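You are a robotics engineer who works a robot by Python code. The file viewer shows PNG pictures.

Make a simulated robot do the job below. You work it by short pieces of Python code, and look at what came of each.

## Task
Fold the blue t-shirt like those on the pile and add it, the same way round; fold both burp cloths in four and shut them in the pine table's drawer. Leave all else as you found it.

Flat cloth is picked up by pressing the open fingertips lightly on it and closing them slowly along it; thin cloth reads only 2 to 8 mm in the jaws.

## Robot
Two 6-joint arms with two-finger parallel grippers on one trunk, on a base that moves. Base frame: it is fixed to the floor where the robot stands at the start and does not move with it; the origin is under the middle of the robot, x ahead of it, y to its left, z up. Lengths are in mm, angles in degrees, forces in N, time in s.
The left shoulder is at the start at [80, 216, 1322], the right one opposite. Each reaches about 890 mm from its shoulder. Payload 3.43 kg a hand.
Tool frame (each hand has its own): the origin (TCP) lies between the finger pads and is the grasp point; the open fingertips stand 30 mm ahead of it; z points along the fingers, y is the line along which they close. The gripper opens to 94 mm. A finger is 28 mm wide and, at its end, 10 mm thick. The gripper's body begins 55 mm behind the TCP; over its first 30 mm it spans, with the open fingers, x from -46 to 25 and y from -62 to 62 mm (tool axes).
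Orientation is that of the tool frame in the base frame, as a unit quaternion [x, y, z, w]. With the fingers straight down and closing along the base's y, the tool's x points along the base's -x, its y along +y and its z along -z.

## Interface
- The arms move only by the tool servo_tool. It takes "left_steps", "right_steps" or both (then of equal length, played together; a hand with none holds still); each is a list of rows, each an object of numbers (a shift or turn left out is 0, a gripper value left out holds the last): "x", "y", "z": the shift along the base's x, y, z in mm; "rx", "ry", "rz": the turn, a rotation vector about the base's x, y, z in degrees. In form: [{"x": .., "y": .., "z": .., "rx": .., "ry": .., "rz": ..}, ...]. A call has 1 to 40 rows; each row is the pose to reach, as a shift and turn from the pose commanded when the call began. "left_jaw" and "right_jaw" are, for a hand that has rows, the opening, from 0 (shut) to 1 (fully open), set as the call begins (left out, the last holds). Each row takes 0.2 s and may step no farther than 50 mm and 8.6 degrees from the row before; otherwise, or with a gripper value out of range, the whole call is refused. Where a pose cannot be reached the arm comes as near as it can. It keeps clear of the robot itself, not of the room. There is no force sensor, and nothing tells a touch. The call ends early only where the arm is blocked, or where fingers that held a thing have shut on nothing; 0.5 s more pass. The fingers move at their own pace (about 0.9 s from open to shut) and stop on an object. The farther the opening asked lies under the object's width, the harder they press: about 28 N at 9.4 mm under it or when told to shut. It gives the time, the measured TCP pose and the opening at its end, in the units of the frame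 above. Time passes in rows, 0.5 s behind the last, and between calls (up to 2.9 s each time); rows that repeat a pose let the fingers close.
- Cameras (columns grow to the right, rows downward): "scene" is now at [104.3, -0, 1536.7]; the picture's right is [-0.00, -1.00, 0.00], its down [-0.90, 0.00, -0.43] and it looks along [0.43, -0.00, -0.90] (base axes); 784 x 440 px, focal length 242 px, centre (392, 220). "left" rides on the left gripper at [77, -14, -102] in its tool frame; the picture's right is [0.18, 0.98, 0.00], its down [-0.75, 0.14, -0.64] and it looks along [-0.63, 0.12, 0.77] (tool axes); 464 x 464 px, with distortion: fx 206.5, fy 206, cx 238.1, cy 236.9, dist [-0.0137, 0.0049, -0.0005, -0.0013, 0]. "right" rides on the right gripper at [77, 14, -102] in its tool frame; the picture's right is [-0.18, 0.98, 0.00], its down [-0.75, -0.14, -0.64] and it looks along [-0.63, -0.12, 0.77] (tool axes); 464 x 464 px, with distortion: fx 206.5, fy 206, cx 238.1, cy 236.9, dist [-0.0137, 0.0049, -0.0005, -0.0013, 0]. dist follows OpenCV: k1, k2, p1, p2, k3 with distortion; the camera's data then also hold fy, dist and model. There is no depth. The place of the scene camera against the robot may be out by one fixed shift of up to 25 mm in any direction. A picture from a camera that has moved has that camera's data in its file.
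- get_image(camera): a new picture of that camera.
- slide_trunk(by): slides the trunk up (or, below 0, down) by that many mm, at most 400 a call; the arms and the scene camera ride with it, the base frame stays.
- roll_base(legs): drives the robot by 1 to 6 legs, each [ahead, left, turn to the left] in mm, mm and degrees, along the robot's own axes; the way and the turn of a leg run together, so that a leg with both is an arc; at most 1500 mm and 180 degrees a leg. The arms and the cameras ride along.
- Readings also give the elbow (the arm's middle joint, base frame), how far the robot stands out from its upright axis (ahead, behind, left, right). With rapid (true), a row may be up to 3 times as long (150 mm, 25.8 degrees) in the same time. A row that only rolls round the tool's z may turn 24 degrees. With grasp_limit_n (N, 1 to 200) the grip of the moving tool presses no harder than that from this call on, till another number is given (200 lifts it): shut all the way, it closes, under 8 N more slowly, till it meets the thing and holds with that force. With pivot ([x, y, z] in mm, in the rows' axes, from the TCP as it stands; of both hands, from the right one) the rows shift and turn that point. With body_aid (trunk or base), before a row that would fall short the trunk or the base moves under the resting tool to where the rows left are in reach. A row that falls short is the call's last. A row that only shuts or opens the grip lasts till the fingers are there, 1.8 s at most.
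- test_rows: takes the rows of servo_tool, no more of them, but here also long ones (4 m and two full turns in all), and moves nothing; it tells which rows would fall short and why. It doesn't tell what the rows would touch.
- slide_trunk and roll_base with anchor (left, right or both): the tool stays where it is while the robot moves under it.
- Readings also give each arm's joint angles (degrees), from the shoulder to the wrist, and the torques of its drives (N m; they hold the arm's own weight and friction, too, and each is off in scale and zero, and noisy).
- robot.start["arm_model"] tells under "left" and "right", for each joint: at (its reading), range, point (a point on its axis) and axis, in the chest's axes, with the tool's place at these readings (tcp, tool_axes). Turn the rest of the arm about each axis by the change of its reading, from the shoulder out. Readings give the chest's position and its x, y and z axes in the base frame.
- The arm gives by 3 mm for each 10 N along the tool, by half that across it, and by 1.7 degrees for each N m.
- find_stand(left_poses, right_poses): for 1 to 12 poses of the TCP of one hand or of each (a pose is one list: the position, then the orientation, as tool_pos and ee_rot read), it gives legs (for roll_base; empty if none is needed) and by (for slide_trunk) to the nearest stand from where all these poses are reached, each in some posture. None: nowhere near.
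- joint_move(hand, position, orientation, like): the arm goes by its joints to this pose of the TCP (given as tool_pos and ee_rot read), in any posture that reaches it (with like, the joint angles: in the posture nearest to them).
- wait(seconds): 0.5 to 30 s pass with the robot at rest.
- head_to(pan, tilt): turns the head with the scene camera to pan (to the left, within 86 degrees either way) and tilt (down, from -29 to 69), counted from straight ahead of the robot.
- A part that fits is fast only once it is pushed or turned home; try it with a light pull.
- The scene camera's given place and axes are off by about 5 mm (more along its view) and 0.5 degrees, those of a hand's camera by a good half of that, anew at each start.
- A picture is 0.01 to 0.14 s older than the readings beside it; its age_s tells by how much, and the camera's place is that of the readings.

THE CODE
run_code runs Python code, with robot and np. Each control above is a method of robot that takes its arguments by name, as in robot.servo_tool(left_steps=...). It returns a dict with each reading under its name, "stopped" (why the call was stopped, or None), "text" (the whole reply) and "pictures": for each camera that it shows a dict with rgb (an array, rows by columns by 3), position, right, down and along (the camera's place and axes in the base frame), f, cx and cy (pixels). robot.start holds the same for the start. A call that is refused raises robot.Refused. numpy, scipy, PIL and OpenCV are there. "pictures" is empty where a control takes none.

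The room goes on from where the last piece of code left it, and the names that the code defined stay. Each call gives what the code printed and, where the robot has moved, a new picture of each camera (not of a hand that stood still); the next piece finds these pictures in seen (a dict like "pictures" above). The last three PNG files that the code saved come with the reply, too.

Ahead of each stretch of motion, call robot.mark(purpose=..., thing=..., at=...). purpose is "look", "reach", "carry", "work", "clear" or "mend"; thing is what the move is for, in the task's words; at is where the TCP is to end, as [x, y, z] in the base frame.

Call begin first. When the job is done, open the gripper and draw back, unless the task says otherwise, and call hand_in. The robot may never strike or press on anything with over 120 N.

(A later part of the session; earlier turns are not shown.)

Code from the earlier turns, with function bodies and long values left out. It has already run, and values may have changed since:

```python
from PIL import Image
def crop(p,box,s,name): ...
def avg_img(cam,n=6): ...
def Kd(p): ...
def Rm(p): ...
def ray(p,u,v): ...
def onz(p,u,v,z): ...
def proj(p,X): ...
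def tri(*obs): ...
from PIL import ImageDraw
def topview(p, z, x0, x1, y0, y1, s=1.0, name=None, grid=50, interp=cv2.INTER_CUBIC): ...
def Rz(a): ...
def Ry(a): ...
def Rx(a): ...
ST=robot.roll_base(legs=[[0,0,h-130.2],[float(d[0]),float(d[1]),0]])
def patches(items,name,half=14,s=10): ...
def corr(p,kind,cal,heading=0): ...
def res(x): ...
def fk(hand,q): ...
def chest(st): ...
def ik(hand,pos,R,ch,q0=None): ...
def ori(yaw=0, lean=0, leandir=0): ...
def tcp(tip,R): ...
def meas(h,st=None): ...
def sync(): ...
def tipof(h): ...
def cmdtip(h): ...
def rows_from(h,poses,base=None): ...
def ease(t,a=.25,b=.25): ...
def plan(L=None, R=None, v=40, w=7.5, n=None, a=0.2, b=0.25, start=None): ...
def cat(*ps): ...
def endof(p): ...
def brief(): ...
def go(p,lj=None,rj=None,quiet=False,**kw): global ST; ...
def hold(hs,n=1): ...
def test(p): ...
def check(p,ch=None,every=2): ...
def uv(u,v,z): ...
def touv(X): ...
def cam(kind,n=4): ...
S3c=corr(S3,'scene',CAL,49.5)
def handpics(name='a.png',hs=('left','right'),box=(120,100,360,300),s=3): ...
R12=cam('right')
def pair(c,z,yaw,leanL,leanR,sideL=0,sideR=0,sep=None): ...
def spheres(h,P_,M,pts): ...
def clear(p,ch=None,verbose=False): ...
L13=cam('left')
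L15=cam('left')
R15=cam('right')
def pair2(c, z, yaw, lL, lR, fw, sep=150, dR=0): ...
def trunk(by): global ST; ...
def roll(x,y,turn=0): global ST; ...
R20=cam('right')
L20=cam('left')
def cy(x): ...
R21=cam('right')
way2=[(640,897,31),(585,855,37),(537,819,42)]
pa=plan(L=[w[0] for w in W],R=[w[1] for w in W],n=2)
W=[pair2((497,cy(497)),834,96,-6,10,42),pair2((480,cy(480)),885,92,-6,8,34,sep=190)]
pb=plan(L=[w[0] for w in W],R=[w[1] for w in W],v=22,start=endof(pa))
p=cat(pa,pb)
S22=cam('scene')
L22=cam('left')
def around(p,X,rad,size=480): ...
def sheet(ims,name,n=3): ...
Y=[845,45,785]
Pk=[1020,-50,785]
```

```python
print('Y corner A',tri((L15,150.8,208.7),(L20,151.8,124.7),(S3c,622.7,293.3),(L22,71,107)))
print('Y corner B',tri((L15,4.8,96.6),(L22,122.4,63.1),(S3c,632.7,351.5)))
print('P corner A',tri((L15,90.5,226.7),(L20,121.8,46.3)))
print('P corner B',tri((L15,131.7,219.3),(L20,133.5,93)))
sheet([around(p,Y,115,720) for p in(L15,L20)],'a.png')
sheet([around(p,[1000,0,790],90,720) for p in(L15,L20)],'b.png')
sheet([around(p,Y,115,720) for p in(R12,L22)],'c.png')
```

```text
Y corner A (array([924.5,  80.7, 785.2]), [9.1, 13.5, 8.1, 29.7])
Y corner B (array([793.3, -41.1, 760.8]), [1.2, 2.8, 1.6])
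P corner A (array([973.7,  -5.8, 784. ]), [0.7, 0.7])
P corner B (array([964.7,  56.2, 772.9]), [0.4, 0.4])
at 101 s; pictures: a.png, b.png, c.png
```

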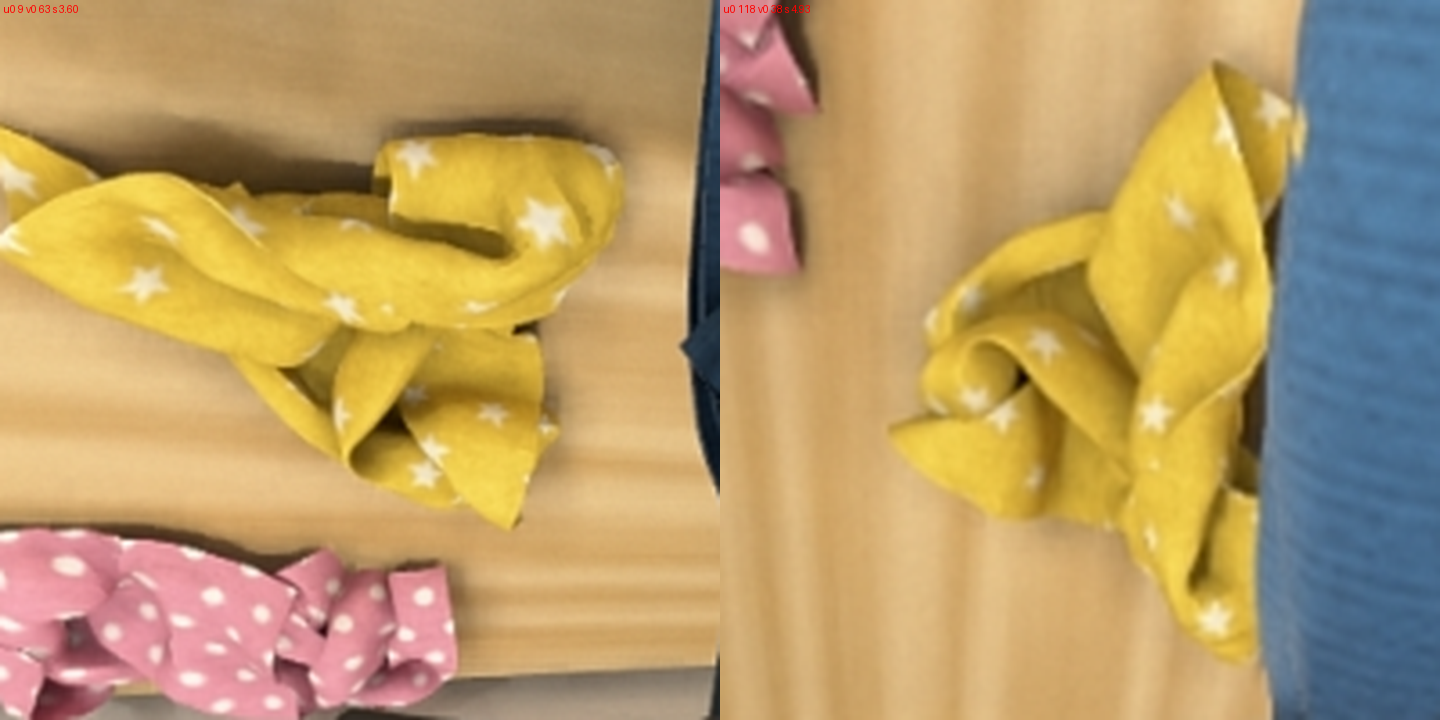

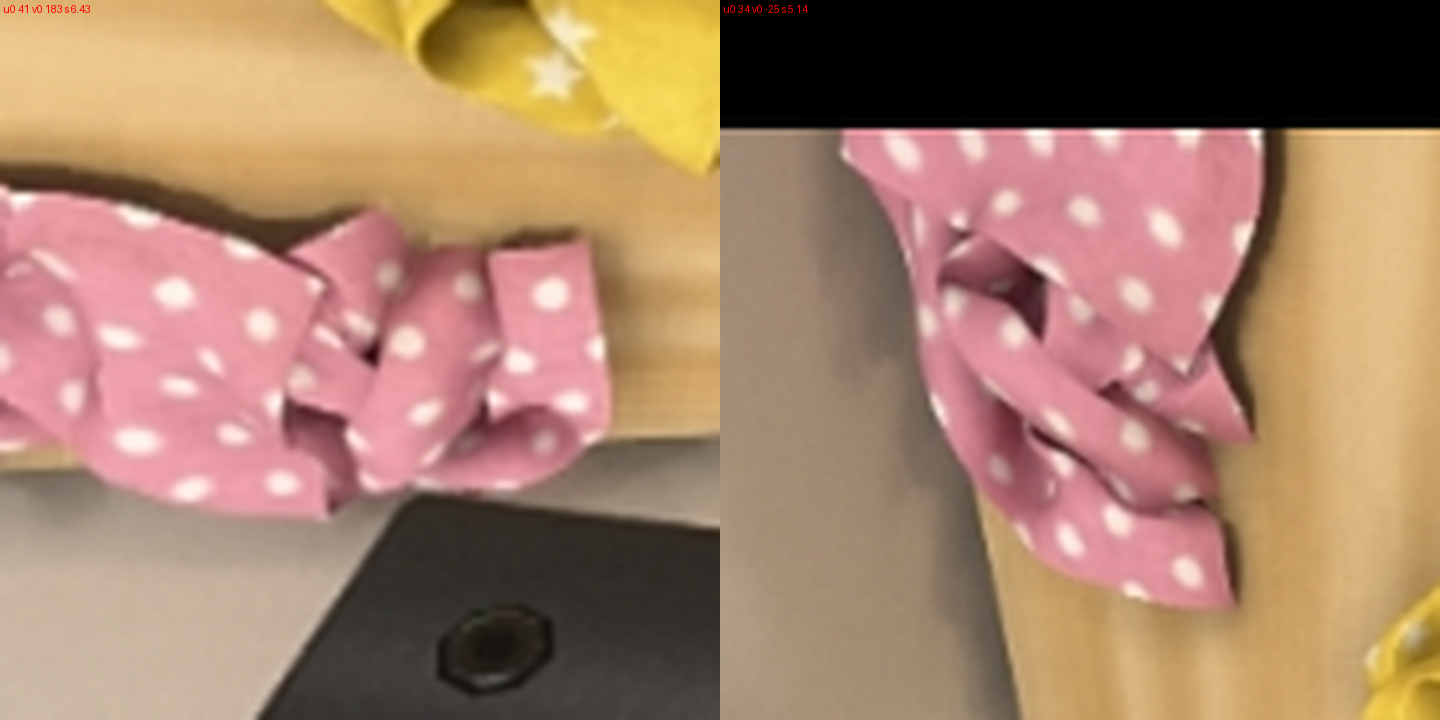

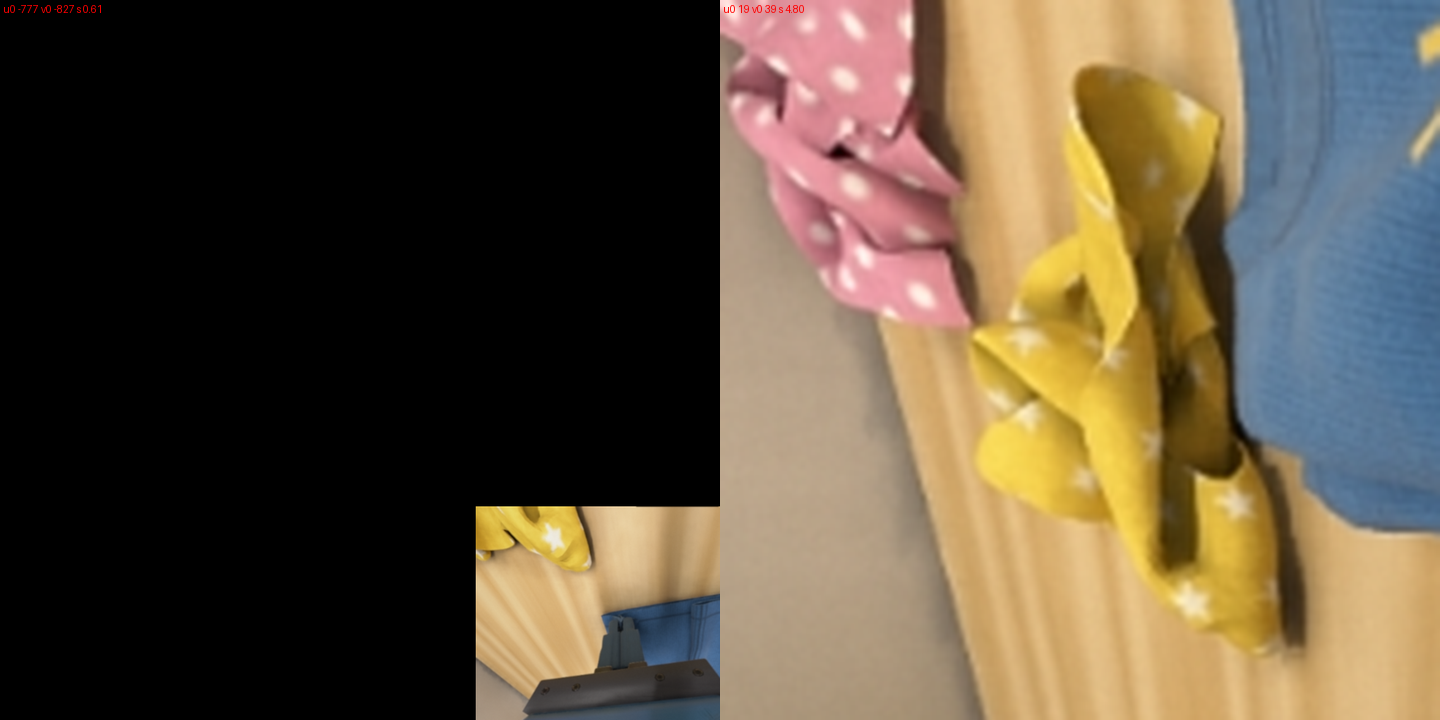

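```python
def c15(u,v): return (L15,9+u/3.6-.5,63+v/3.6-.5)
def c20(u,v): return (L20,118+(u-720)/4.93-.5,38+v/4.93-.5)
def c22(u,v): return (L22,19+(u-720)/4.8-.5,39+v/4.8-.5)
print('A',tri(c15(514,530),c20(888,431),(S3c,622.7,293.3)))
print('star by A',tri(c15(434,449),c20(1003,414),c22(1028,414)))
print('star2',tri(c15(492,412),c20(1034,478),c22(1082,478)))
print('star3',tri(c15(424,473),c20(974,398),c22(996,400)))
print('C',tri(c15(388,214),c20(1226,490),c22(1196,476)))
print('star C',tri(c15(414,155),c22(1237,502)))
print('big star',tri(c15(545,224),c20(1212,620),c22(1193,601)))
print('top star',tri(c15(341,306),c20(1155,412),c22(1112,356)))
print('loop right',tri(c15(0,250),c20(1216,62)))
print('A edge',tri(c15(403,402),c20(1025,392)))
sheet([around(p,[905,85,775],60,480) for p in(L15,L20,L22,S3c,R21,L13)],'a.png')
```

```text
A (array([913.8,  90. , 796.3]), [1.6, 0.7, 1.3])
star by A (array([867.4,  67. , 798.9]), [2.0, 0.8, 1.3])
star2 (array([857.8,  87.5, 787.9]), [1.5, 0.9, 1.2])
star3 (array([874.5,  63.6, 805.6]), [1.7, 0.2, 1.5])
C (array([786. ,  65.3, 786.3]), [4.3, 1.3, 3.3])
star C (array([773.1,  71.6, 777.7]), [1.9, 1.9])
big star (array([777.9, 108.7, 795.8]), [2.4, 1.5, 1.4])
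top star (array([816.3,  43.4, 792.1]), [2.3, 6.2, 7.1])
loop right (array([819. , -44.4, 781.5]), [1.4, 1.4])
A edge (array([859.1,  57.7, 791.6]), [3.7, 3.7])
at 101 s; pictures: a.png
```

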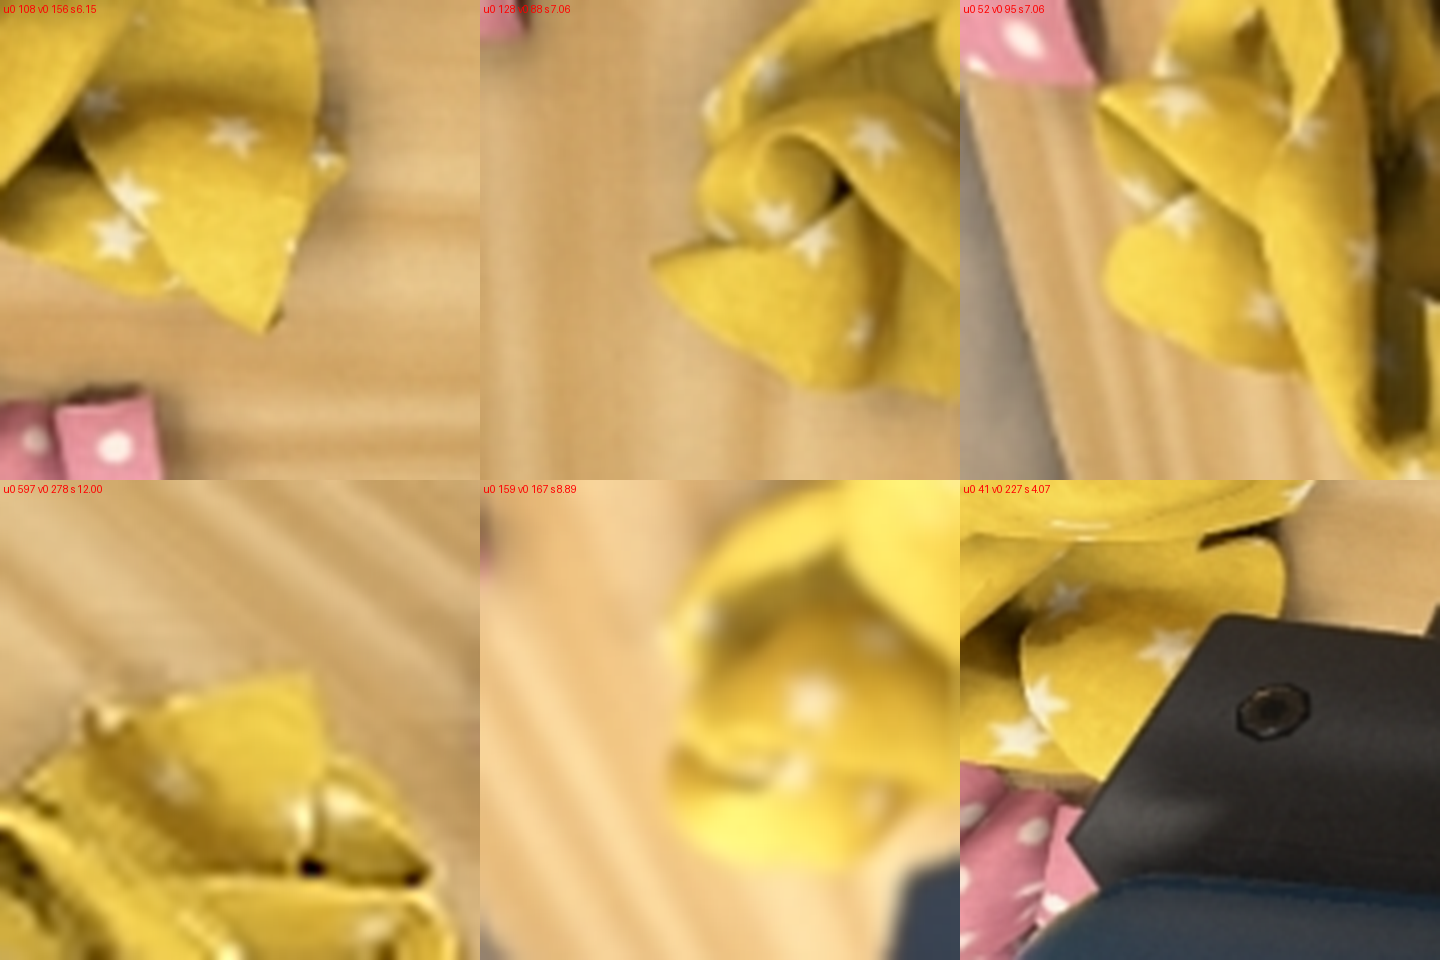

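```python
robot.mark(purpose="reach", thing="yellow burp cloth", at=[885,88,815])
roll(195,275)
brief()
ch=chest(ST);DZ=-150;ch2=(ch[0]+[0,0,DZ],ch[1])
for lean in(20,28,35):
    M=ori(3,lean,3);print(lean,ik('right',tcp([905,88,785],M),M,ch2,ST['right_joint angles'])[:2])
```

```text
base [199.6, 264.9, 1.0] None [370.0, 370.0, 370.0, 350.0]
t 103.9 stopped None chest [198.3, 269.8, 1456.3]
  left tip [541.7 298.6 885.1] cmd [541.7 298.6 885.1] w 33.5 q [-51.9, -22.4, 0.0, 113.9, -24.5, -66.3, 145.7] tq [0.65, 1.41, 0.42, 6.74, -0.34, 0.62, -0.05] elbow [208.0, 565.0, 1107.0]
  right tip [547.7 108.6 884.7] cmd [547.7 108.6 884.7] w 33.5 q [-6.1, -34.9, 0.0, 120.5, 6.5, -51.1, -90.0] tq [-0.61, -1.25, 0.08, 7.56, -0.04, 0.58, 0.03] elbow [106.0, 32.0, 1138.0]
20 (array([ -2. ,  32.2,   0. ,  62. ,   0.1, -74.2,   0. ]), np.float64(8.307442609338872e-13))
28 (array([ -2. ,  26.4,   0. ,  69.2,   0.1, -67.6,   0. ]), np.float64(1.2367034766586871e-09))
35 (array([ -2. ,  21.9,   0. ,  73.5,   0.1, -60.4,   0. ]), np.float64(1.3601416077756907e-11))
at 104 s; pictures: scene, right, left
```

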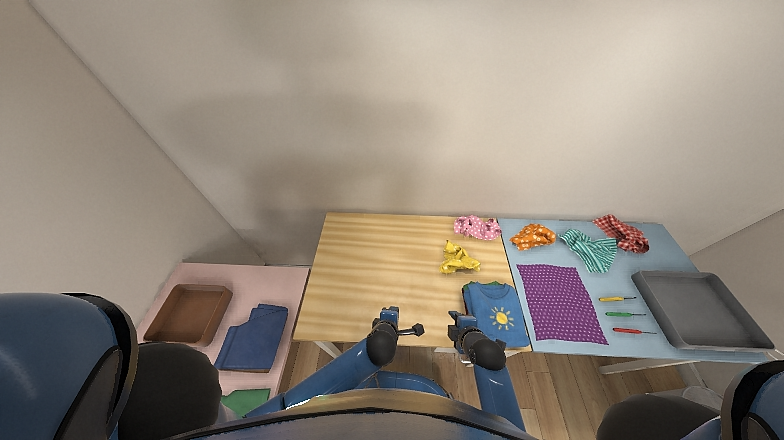

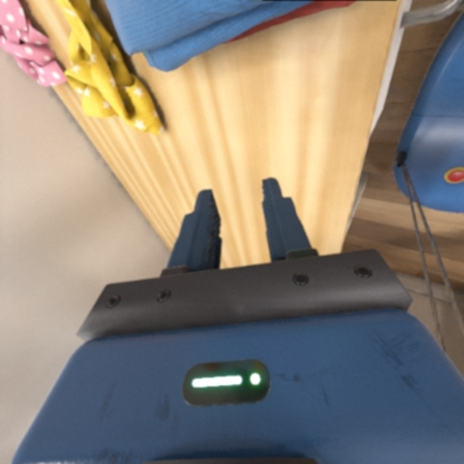

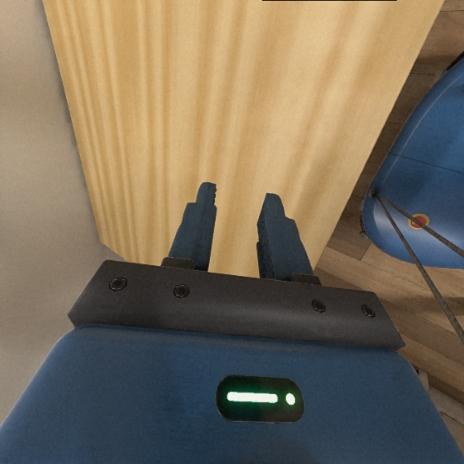

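```python
sync()
ML=ori(-40,60,-40)
p=plan(L=[(np.array([570,390,1000]),ori(25,45,-15)),(np.array([620,470,1090]),ML)],R=[(np.array([720,100,965]),ori(48,24,3)),(np.array([895,90,992]),ori(3,12,3))],v=45,w=8.2,a=.12,b=.15)
print(len(p['left']));clear(p);test(p);check(p,every=7)
```

```text
18
arm gap [67, 75, 94, 113, 138, 166, 183, 199, 217, 238, 251, 265, 283, 298, 313, 314, 316, 316]
over table [161, 172, 184, 197, 209, 222, 235, 249, 258, 266, 274, 281, 288, 285, 290, 295, 299, 300]
left hand would fall short: row 14, 15, 16, 17, 18 (row 14: the arm would meet the robot's body; short by 4.0 mm and 2.0 degrees; the last pose is in reach with the trunk moved by -50.0 mm; with body_aid the robot looks for a place from which the rows are in reach)
left 0 [525. 304. 913.] q [-51. -23.   0. 115. -24. -66. 143.] err 0.0 elbow [ 206.  568. 1108.]
left 7 [ 545.  382. 1007.] q [-29. -33.   0. 134. -12. -58.  65.] err 0.0 elbow [ 126.  566. 1133.]
left 14 [ 586.  467. 1088.] q [ 24. -26.   0. 137.  48. -78. -46.] err 0.0 elbow [ 161.  434. 1114.]
left 17 [ 600.  487. 1105.] q [ 30. -18.   0. 135.  55. -88. -58.] err 0.0 elbow [ 206.  445. 1101.]
right 0 [536. 104. 912.] q [ -6. -34.   0. 121.   6. -52. -88.] err 0.0 elbow [ 111.   33. 1136.]
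right 7 [682. 100. 985.] q [ -6.  -5.   0. 116.  -1. -85. -47.] err 0.0 elbow [ 285.   56. 1093.]
right 14 [ 848.   92. 1019.] q [ -3.  28.   0.  80.  -1. -93.  -9.] err 0.0 elbow [ 484.   70. 1154.]
right 17 [ 889.   90. 1021.] q [ -2.  37.   0.  66.   0. -90.   0.] err 0.0 elbow [ 529.   69. 1189.]
at 104 s; pictures: scene
```

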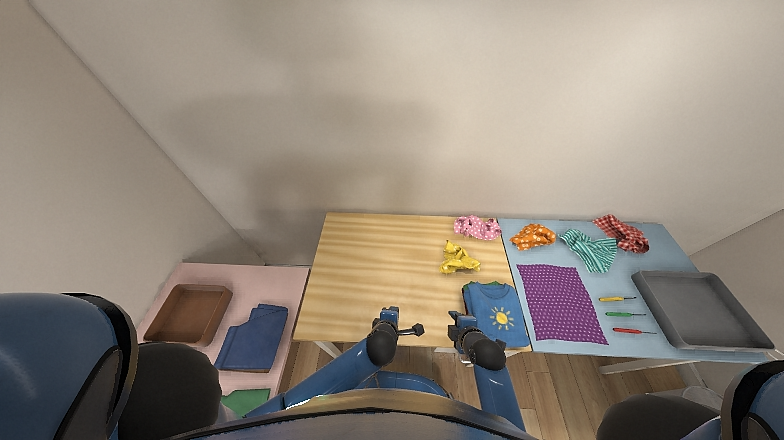

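```python
ML=ori(-25,55,-25)
p=plan(L=[(np.array([600,370,1000]),ori(32,44,-10)),(np.array([660,440,1090]),ML)],R=[(np.array([720,100,965]),ori(48,24,3)),(np.array([895,90,992]),ori(3,12,3))],v=45,w=8.2,a=.12,b=.15)
clear(p)
r=robot.test_rows(**{h+'_steps':rows_from(h,x[:40]) for h,x in p.items()});print(r['text'])
def ok(p):
    r=robot.test_rows(**{h+'_steps':rows_from(h,x[:40]) for h,x in p.items()})
    if 'every row is in reach' not in r['text']: print(r['text']);return False
    return True
if ok(p):
    go(p,lj=60,rj=60,quiet=True);trunk(-150);brief()
    R23=cam('right');S23=cam('scene');L23=cam('left')
    sheet([around(R23,[890,85,790],90,720),around(S23,[870,70,790],120,720)],'a.png')
```

```text
arm gap [67, 73, 87, 103, 127, 153, 168, 184, 200, 219, 231, 244, 259, 273, 284, 287]
over table [162, 175, 190, 204, 218, 233, 247, 258, 267, 276, 284, 291, 298, 303, 305, 306]
every row is in reach
t 109.9 stopped None chest [197.8, 267.5, 1306.2]
  left tip [660.2 438.3 940.6] cmd [660.2 438.3 940.6] w 59.7 q [8.3, -18.5, 0.0, 138.1, 28.8, -72.3, -30.8] tq [0.56, 3.18, 0.57, 6.35, 0.67, 0.93, -0.01] elbow [195.0, 472.0, 951.0]
  right tip [894.8  88.3 842.3] cmd [894.8  88.3 842.3] w 59.7 q [-2.3, 36.9, 0.0, 65.8, 0.1, -90.6, 0.1] tq [-0.15, 19.96, 0.07, 6.86, -0.01, 0.29, 0.0] elbow [528.0, 67.0, 1039.0]
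at 110 s; pictures: scene, right, left, a.png
```

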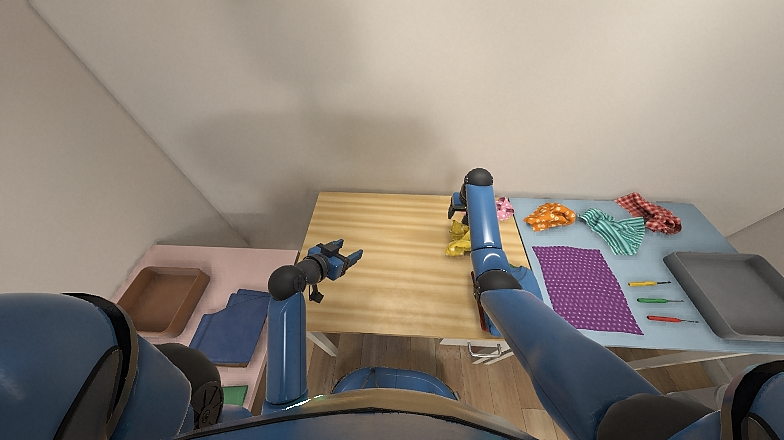

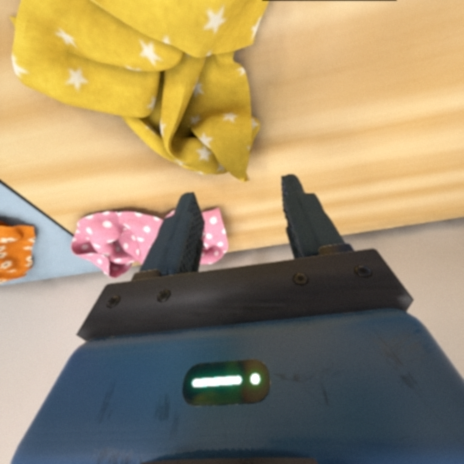

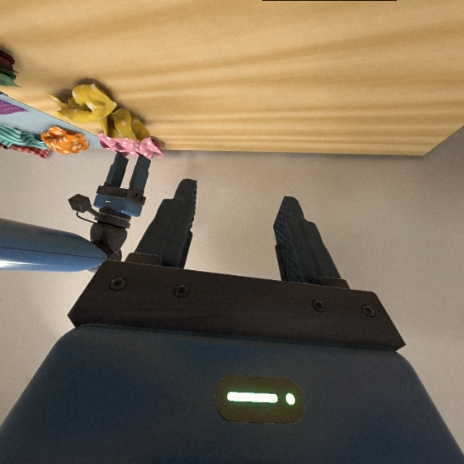

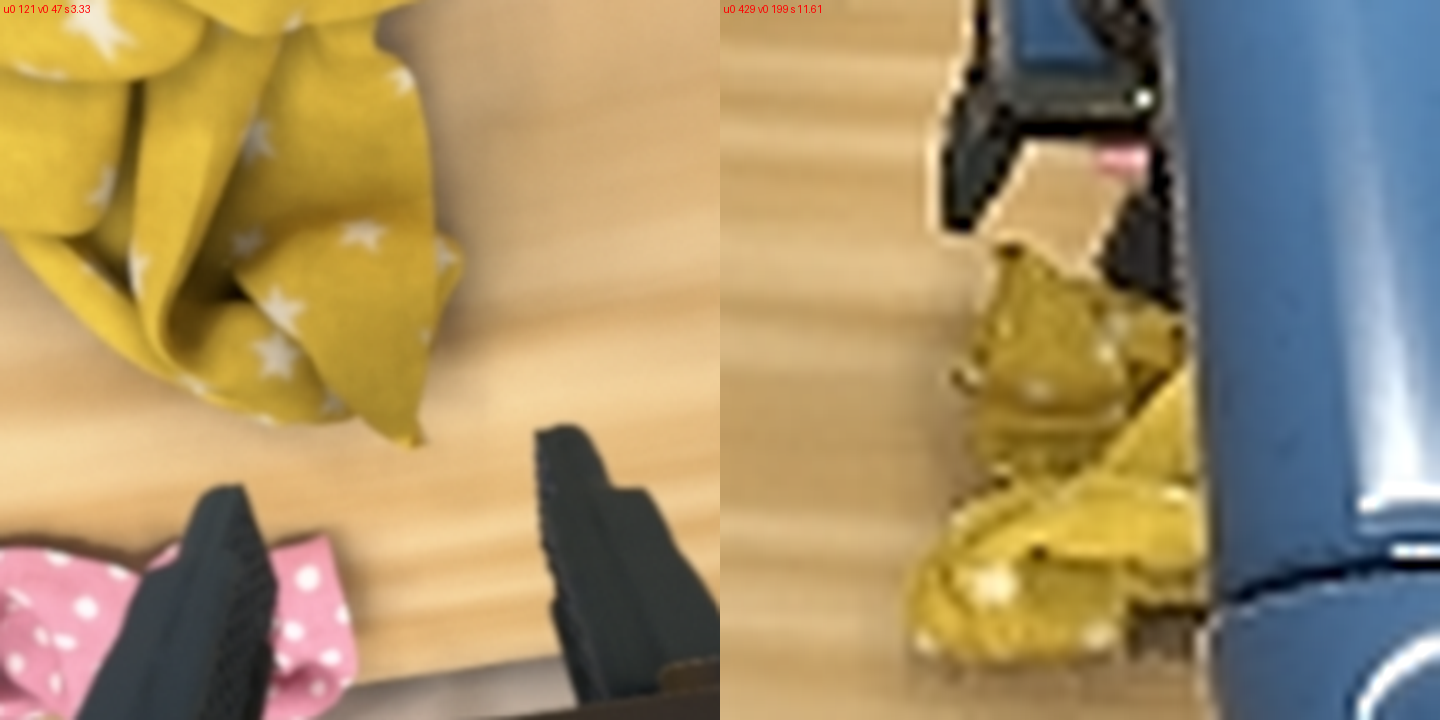

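```python
L23=cam('left',8)
a=around(L23,[870,75,785],90,720);b=around(R23,[890,85,790],50,720)
sheet([a,b],'a.png')
print(proj(L23,[[914,90,796],[880,112,765],[786,65,786],[793,-41,761]]))
print(tri((R23,121+420/3.33-.5,47+447/3.33-.5),c15(514,530),c20(888,431)))
print(tri((R23,121+462/3.33-.5,47+262/3.33-.5),c15(558,432)))
```

```text
[[143.2 138.5]
 [141.2 117.4]
 [ 79.8 102.5]
 [ 47.2  93.3]]
(array([917.7,  93.3, 791.1]), [3.5, 2.6, 1.7])
(array([871.8, 110.9, 781.2]), [1.1, 1.1])
at 110 s; pictures: a.png
```

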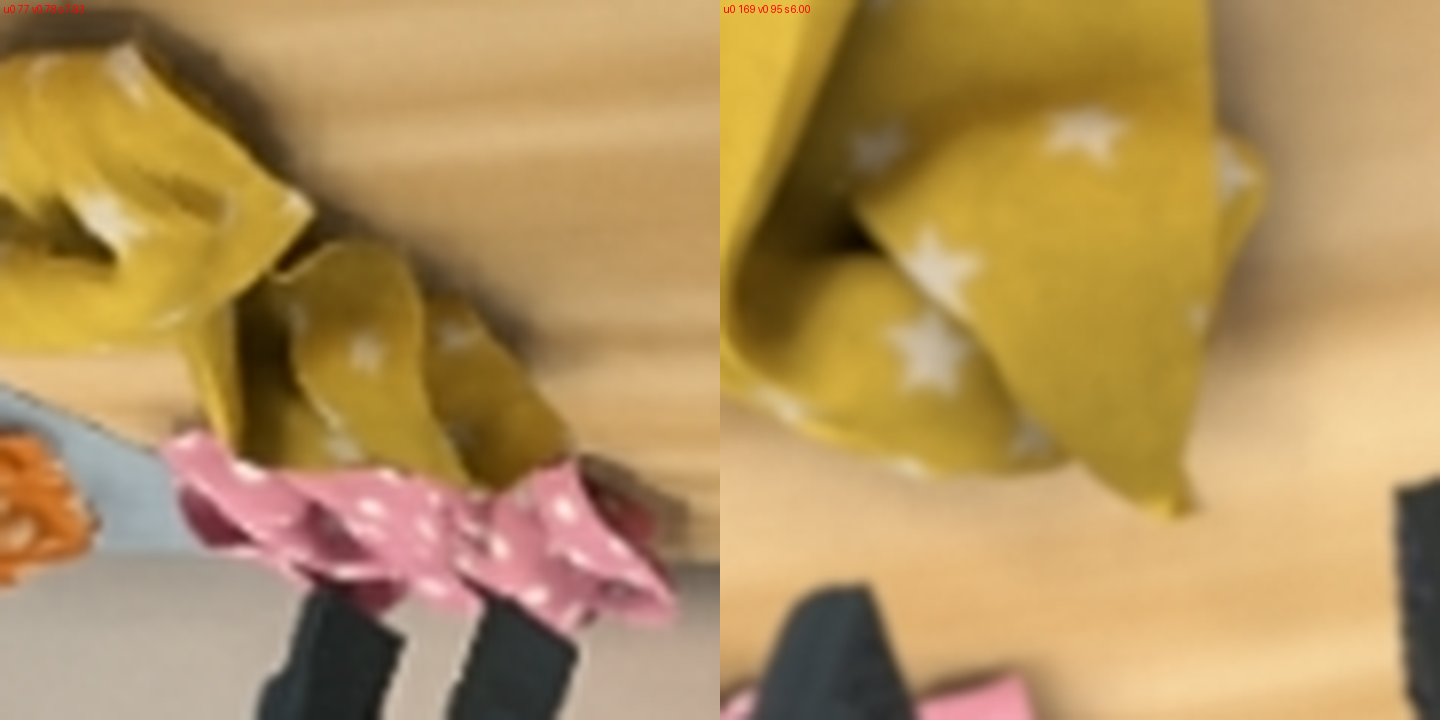

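```python
robot.mark(purpose="reach", thing="yellow burp cloth", at=[775,78,806])
p=plan(R=[(np.array([830,82,848]),ori(48,6,3)),(np.array([776,74,826]),ori(92,0,3))],v=40,w=8.2,a=.12,b=.2)
if ok(p):
    go(p,rj=42)
    R24=cam('right',8);L24=cam('left',8);S24=cam('scene')
    sheet([around(R24,[785,75,785],70,720),around(L24,[785,75,785],70,720)],'a.png')
```

```text
t 113.2 stopped None chest [198.1, 267.4, 1306.2]
  left tip [659.9 438.2 940.3] cmd [660.2 438.3 940.6] w 59.7 q [8.3, -18.6, 0.0, 138.2, 28.8, -72.3, -30.8] tq [0.46, 2.71, 0.4, 6.21, 0.55, 0.98, 0.04] elbow [195.0, 471.0, 951.0]
  right tip [776.3  73.9 825.2] cmd [776.  74. 826.] w 41.7 q [-1.4, 24.2, 0.0, 85.1, 0.1, -109.0, -89.4] tq [0.0, 17.1, 0.17, 6.6, -0.02, -0.1, 0.04] elbow [463.0, 61.0, 991.0]
at 113 s; pictures: scene, right, a.png
```

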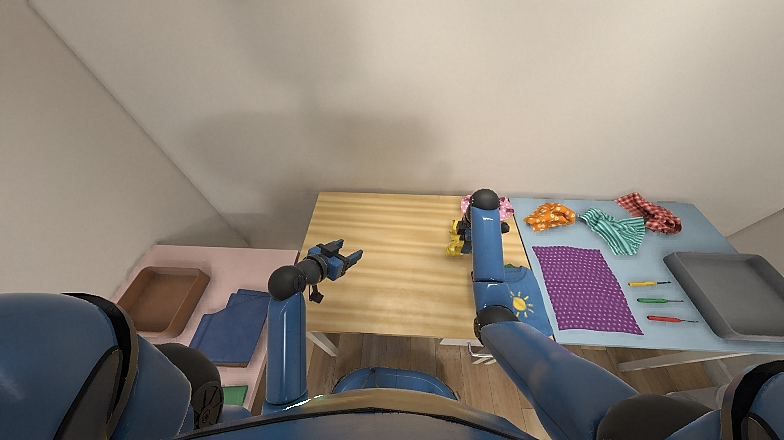

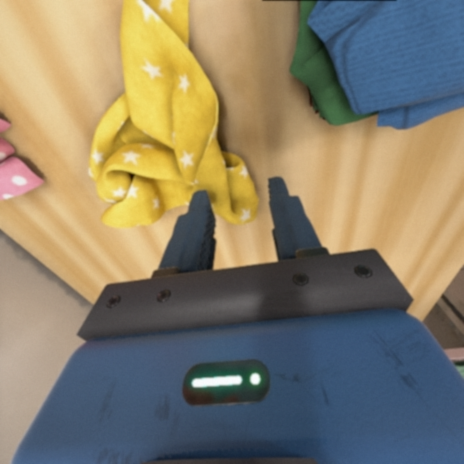

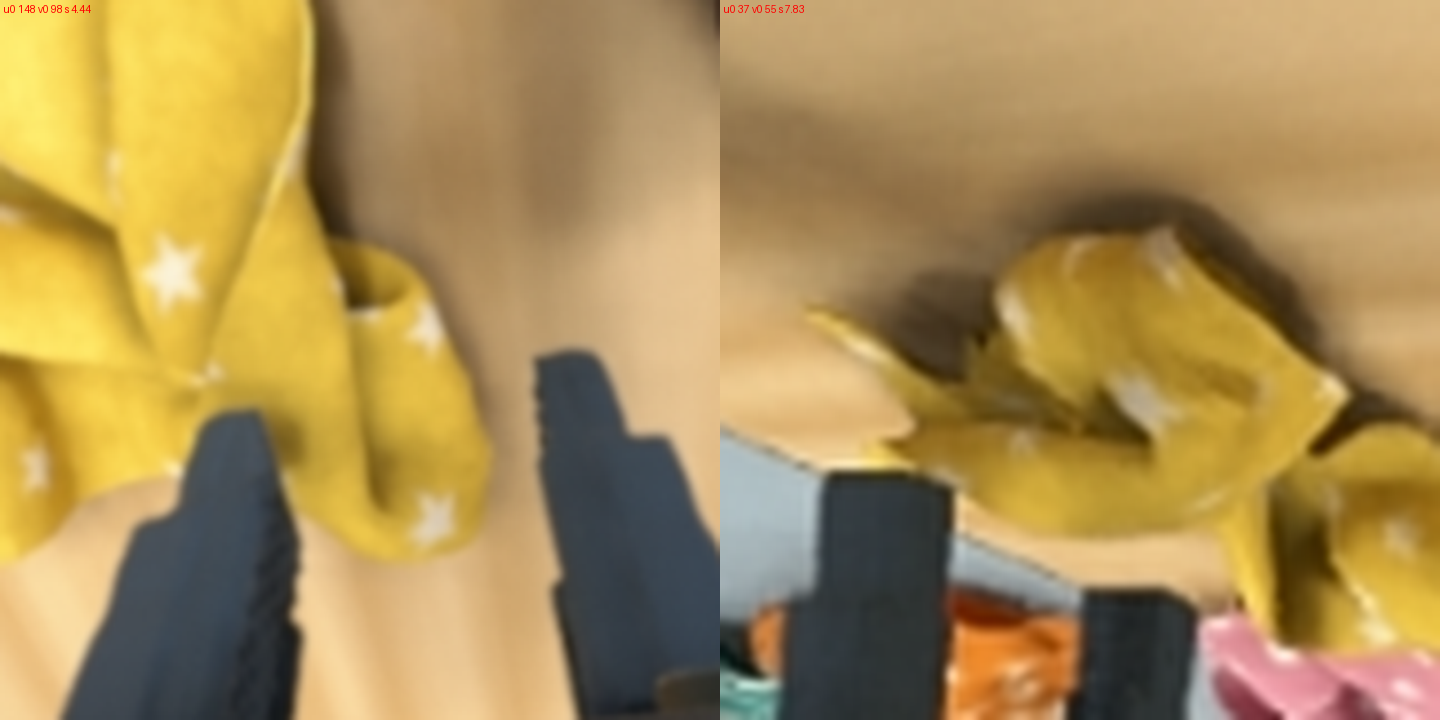

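```python
p=plan(R=[(np.array([761,73,797]),ori(92)),(np.array([761,73,762]),ori(92))],v=14,b=.45)
go(p,rj=32)
handpics('a.png',hs=('right',),box=(120,60,360,280),s=4)
```

```text
t 115.0 stopped None chest [197.2, 267.8, 1306.3]
  left tip [659.3 438.5 940.5] cmd [660.2 438.3 940.6] w 59.7 q [8.3, -18.6, 0.0, 138.2, 28.8, -72.3, -30.8] tq [0.73, 2.68, 0.72, 6.07, 0.49, 0.83, -0.02] elbow [195.0, 471.0, 951.0]
  right tip [761.6  73.5 764.1] cmd [761.  73. 762.] w 32.8 q [-1.3, 20.2, 0.0, 80.0, 0.1, -99.7, -89.5] tq [-0.13, 12.27, 0.2, 5.38, -0.09, -0.2, 0.01] elbow [441.0, 60.0, 979.0]
at 115 s; pictures: scene, right, a.png
```

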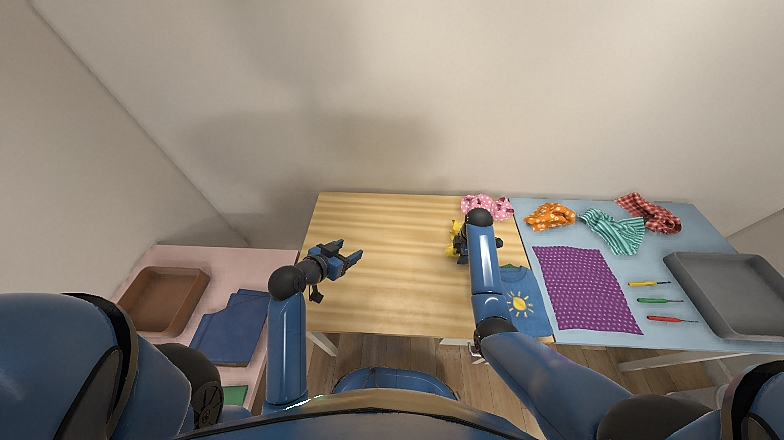

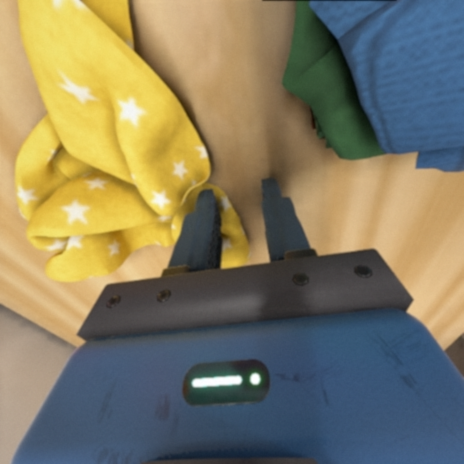

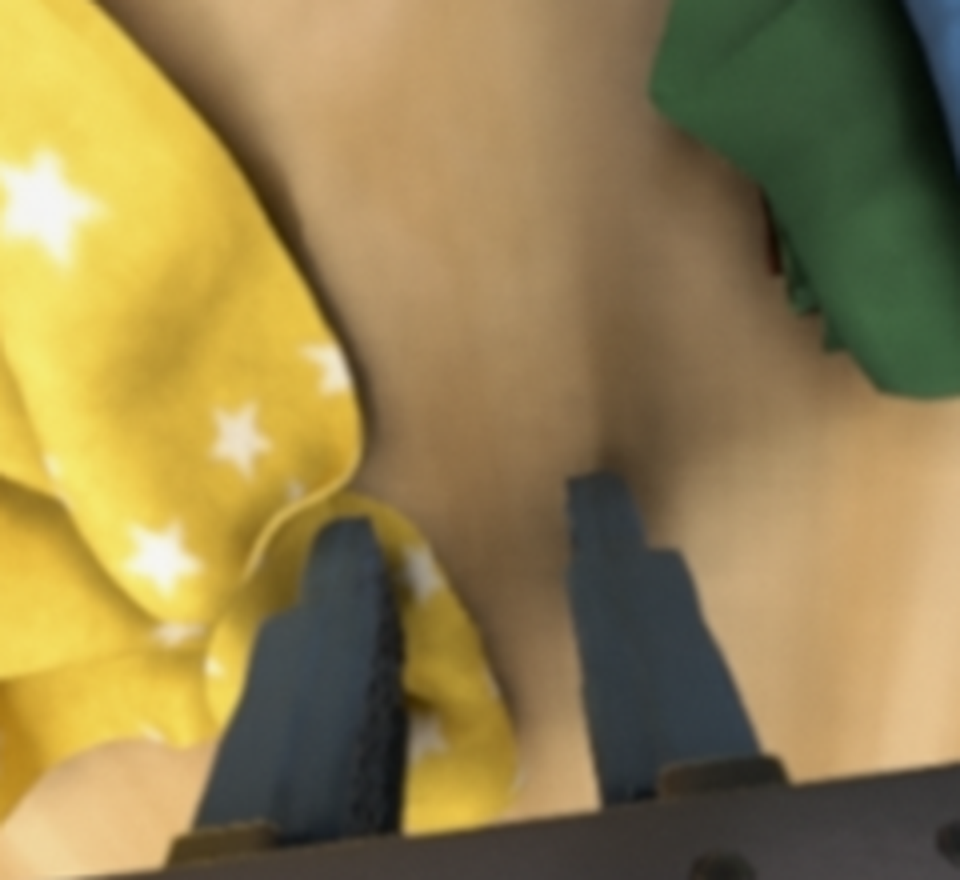

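```python
go(hold(('right',),4),rj=0,grasp_limit_n=25)
handpics('a.png',hs=('right',),box=(120,60,360,280),s=4)
```

```text
t 117.0 stopped None chest [197.7, 267.6, 1306.2]
  left tip [659.6 438.4 940.3] cmd [660.2 438.3 940.6] w 59.7 q [8.3, -18.6, 0.0, 138.2, 28.8, -72.3, -30.8] tq [0.59, 2.57, 0.92, 6.2, 0.5, 0.79, -0.02] elbow [195.0, 471.0, 951.0]
  right tip [761.4  73.3 763. ] cmd [761.  73. 762.] w 0.0 q [-1.4, 20.2, 0.0, 79.8, 0.0, -99.8, -89.4] tq [-0.17, 13.25, 0.07, 5.53, -0.03, -0.3, 0.0] elbow [441.0, 60.0, 979.0]
at 117 s; pictures: scene, right, a.png
```

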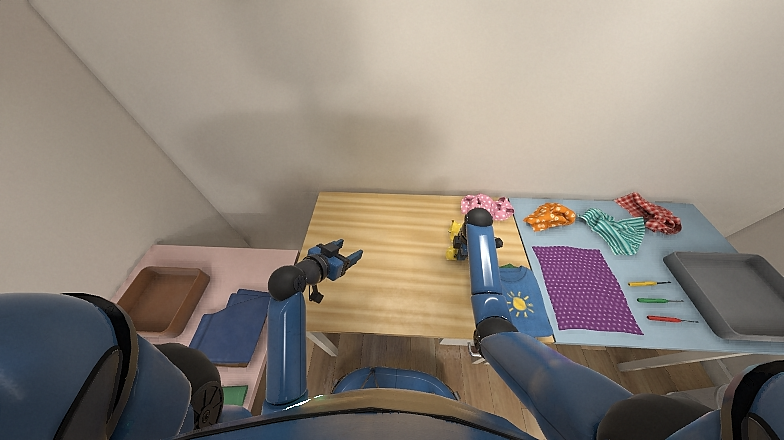

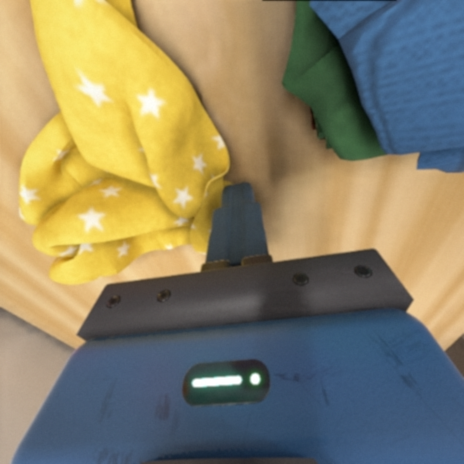

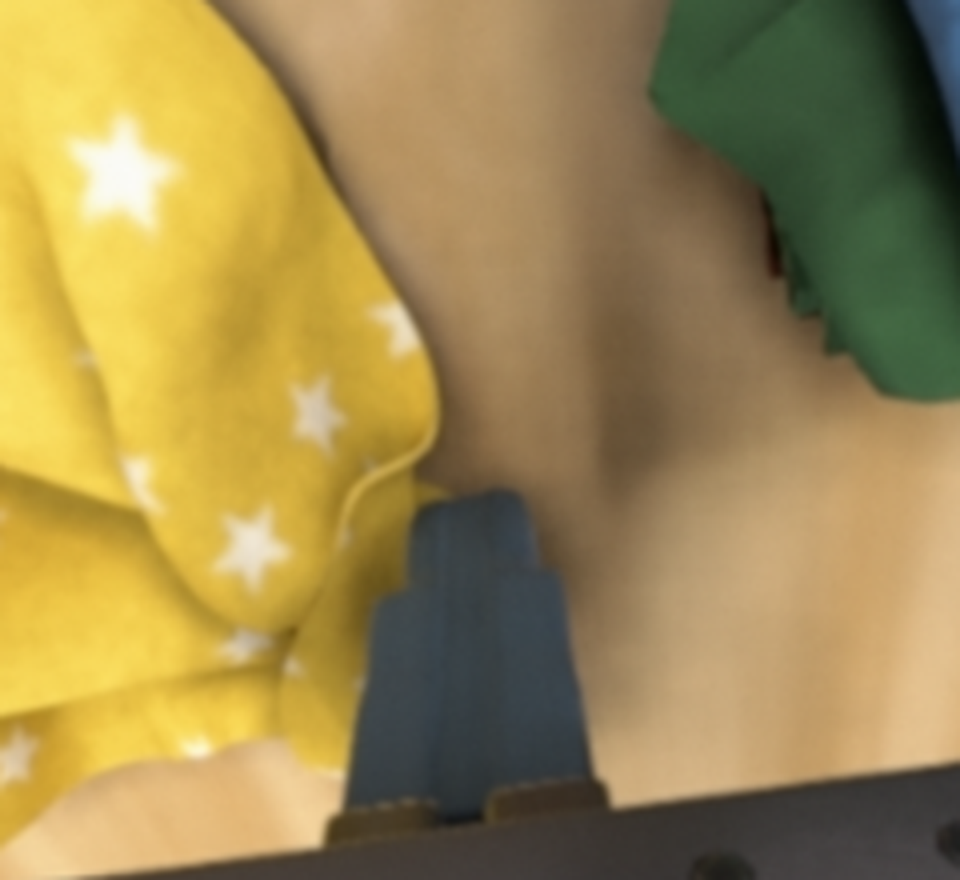

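```python
robot.mark(purpose="mend", thing="yellow burp cloth", at=[770,80,865])
p=plan(R=[(np.array([761,73,785]),ori(92)),(np.array([768,74,838]),ori(92,3,0))],v=25)
pa={'right':p['right'][:2]};pb={'right':p['right'][2:]}
go(pa,quiet=True);go(pb,rj=50)
R25=cam('right',8);L25=cam('left',8);S25=cam('scene')
sheet([around(R25,[810,60,775],110,720),around(L25,[810,60,775],110,720)],'a.png')
topview(R25,770,700,940,-60,180,4,'b.png',grid=20)
```

```text
t 119.0 stopped None chest [197.9, 267.5, 1306.2]
  left tip [659.7 438.3 940.3] cmd [660.2 438.3 940.6] w 59.7 q [8.3, -18.6, 0.0, 138.2, 28.8, -72.3, -30.8] tq [0.87, 2.88, 0.73, 6.37, 0.5, 0.82, -0.02] elbow [195.0, 471.0, 951.0]
  right tip [767.5  74.2 837.3] cmd [768.  74. 838.] w 50.3 q [-1.4, 21.3, 0.0, 91.6, 0.2, -109.8, -89.3] tq [0.11, 16.14, 0.19, 6.65, -0.05, 0.12, -0.04] elbow [448.0, 60.0, 982.0]
at 119 s; pictures: scene, right, a.png, b.png
```

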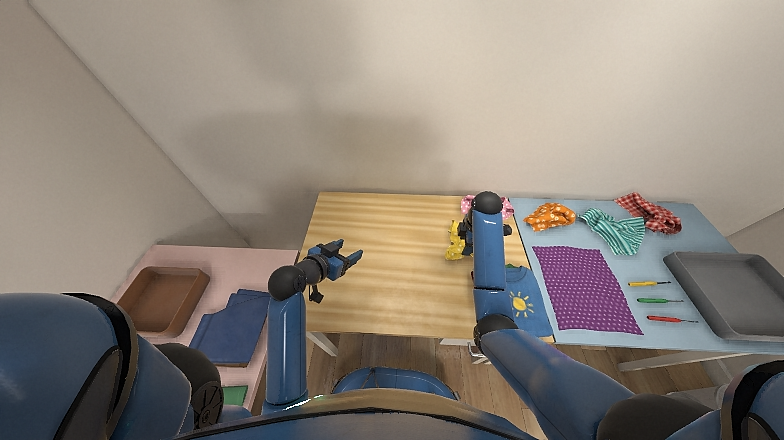

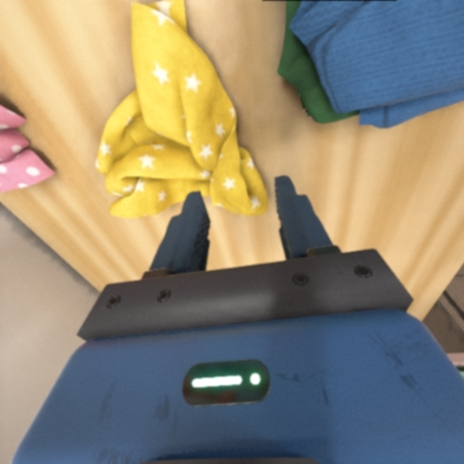

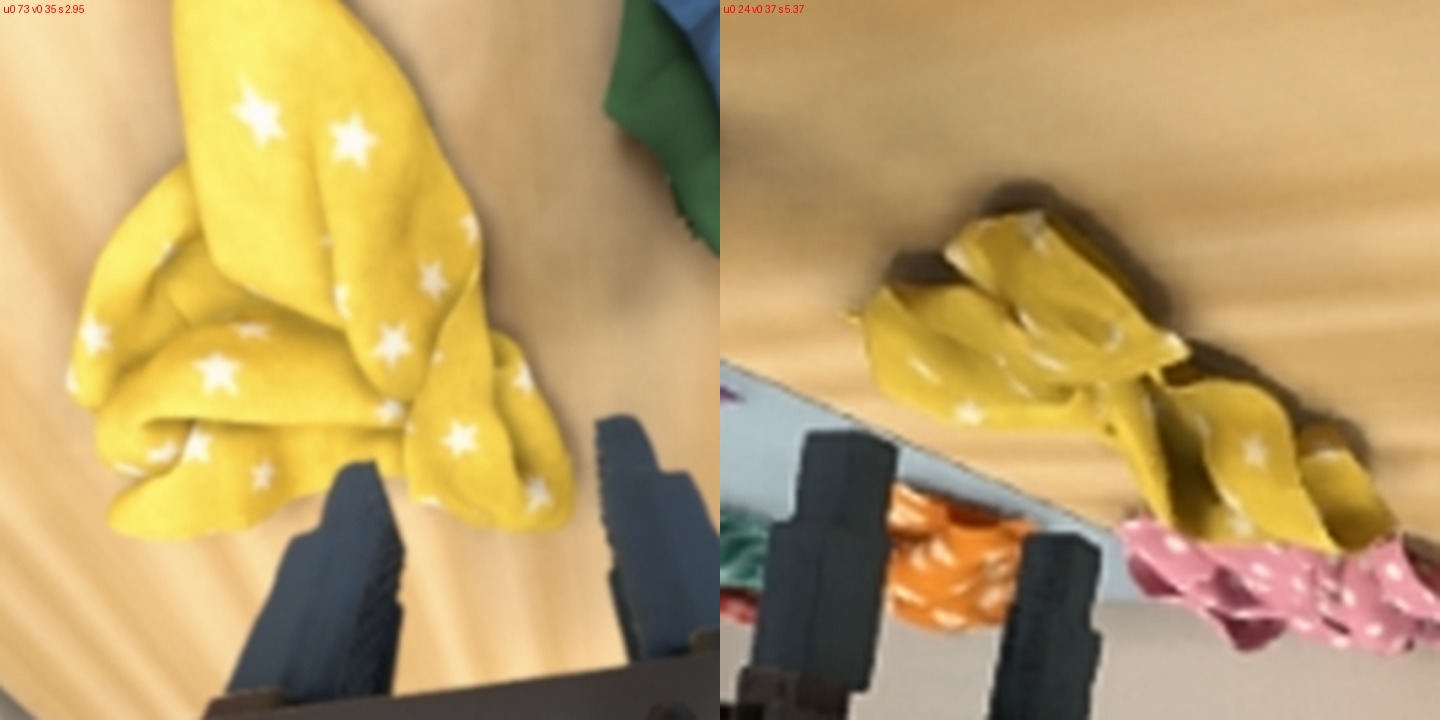

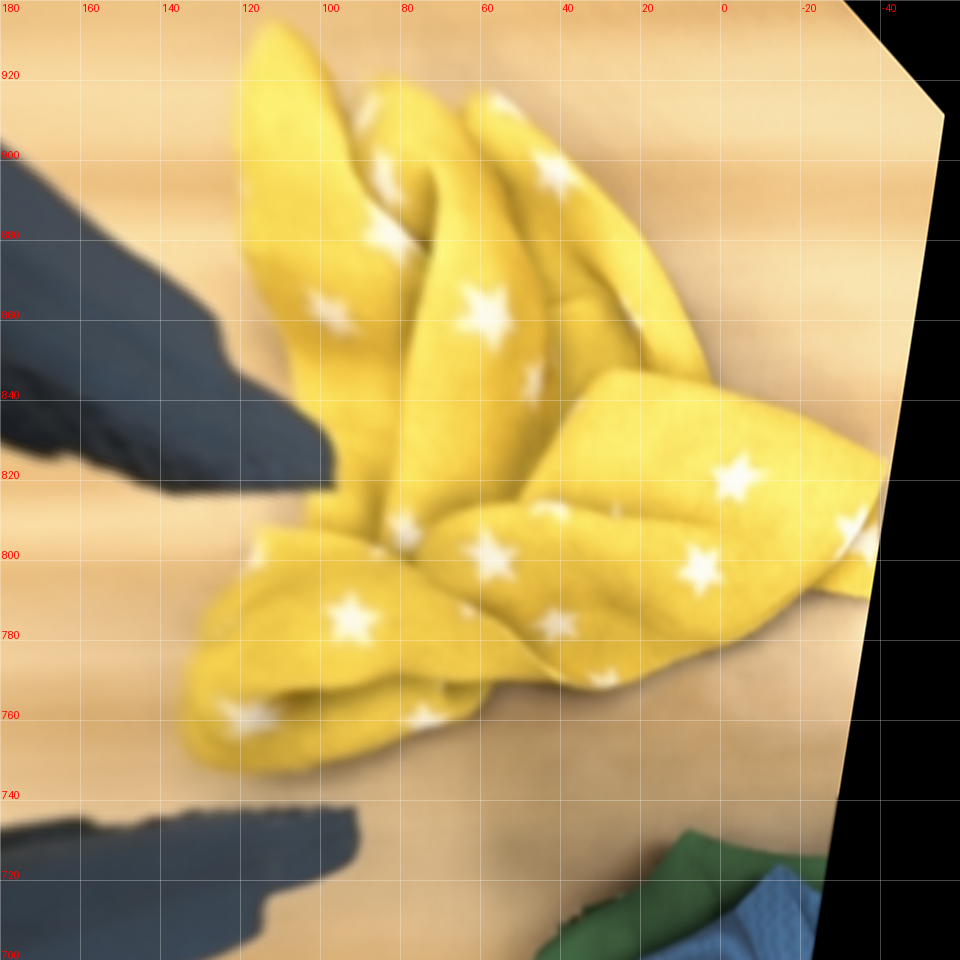

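```python
robot.mark(purpose="reach", thing="yellow burp cloth", at=[802,-24,792])
p=plan(R=[(np.array([778,10,838]),ori(118,3,0)),(np.array([780,-55,808]),ori(145))],v=35,w=8.2,a=.15,b=.25)
if ok(p):
    go(p,rj=32)
    R26=cam('right',8);L26=cam('left',8);S26=cam('scene')
    sheet([around(R26,[800,-30,765],70,720),around(S26,[800,-30,765],100,720)],'a.png')
    topview(R26,763,720,880,-110,50,5,'b.png',grid=20)
```

```text
t 121.1 stopped None chest [198.1, 267.3, 1306.2]
  left tip [659.9 438.2 940.3] cmd [660.2 438.3 940.6] w 59.7 q [8.3, -18.6, 0.0, 138.2, 28.8, -72.3, -30.8] tq [0.32, 2.84, 0.84, 5.97, 0.5, 0.89, 0.03] elbow [195.0, 471.0, 951.0]
  right tip [779.9 -54.9 807.7] cmd [780. -55. 808.] w 32.4 q [13.4, 26.4, 0.0, 78.3, 0.5, -105.0, -157.1] tq [-0.35, 17.12, 0.12, 7.23, -0.02, -0.01, 0.05] elbow [471.0, 11.0, 998.0]
at 121 s; pictures: scene, right, a.png, b.png
```

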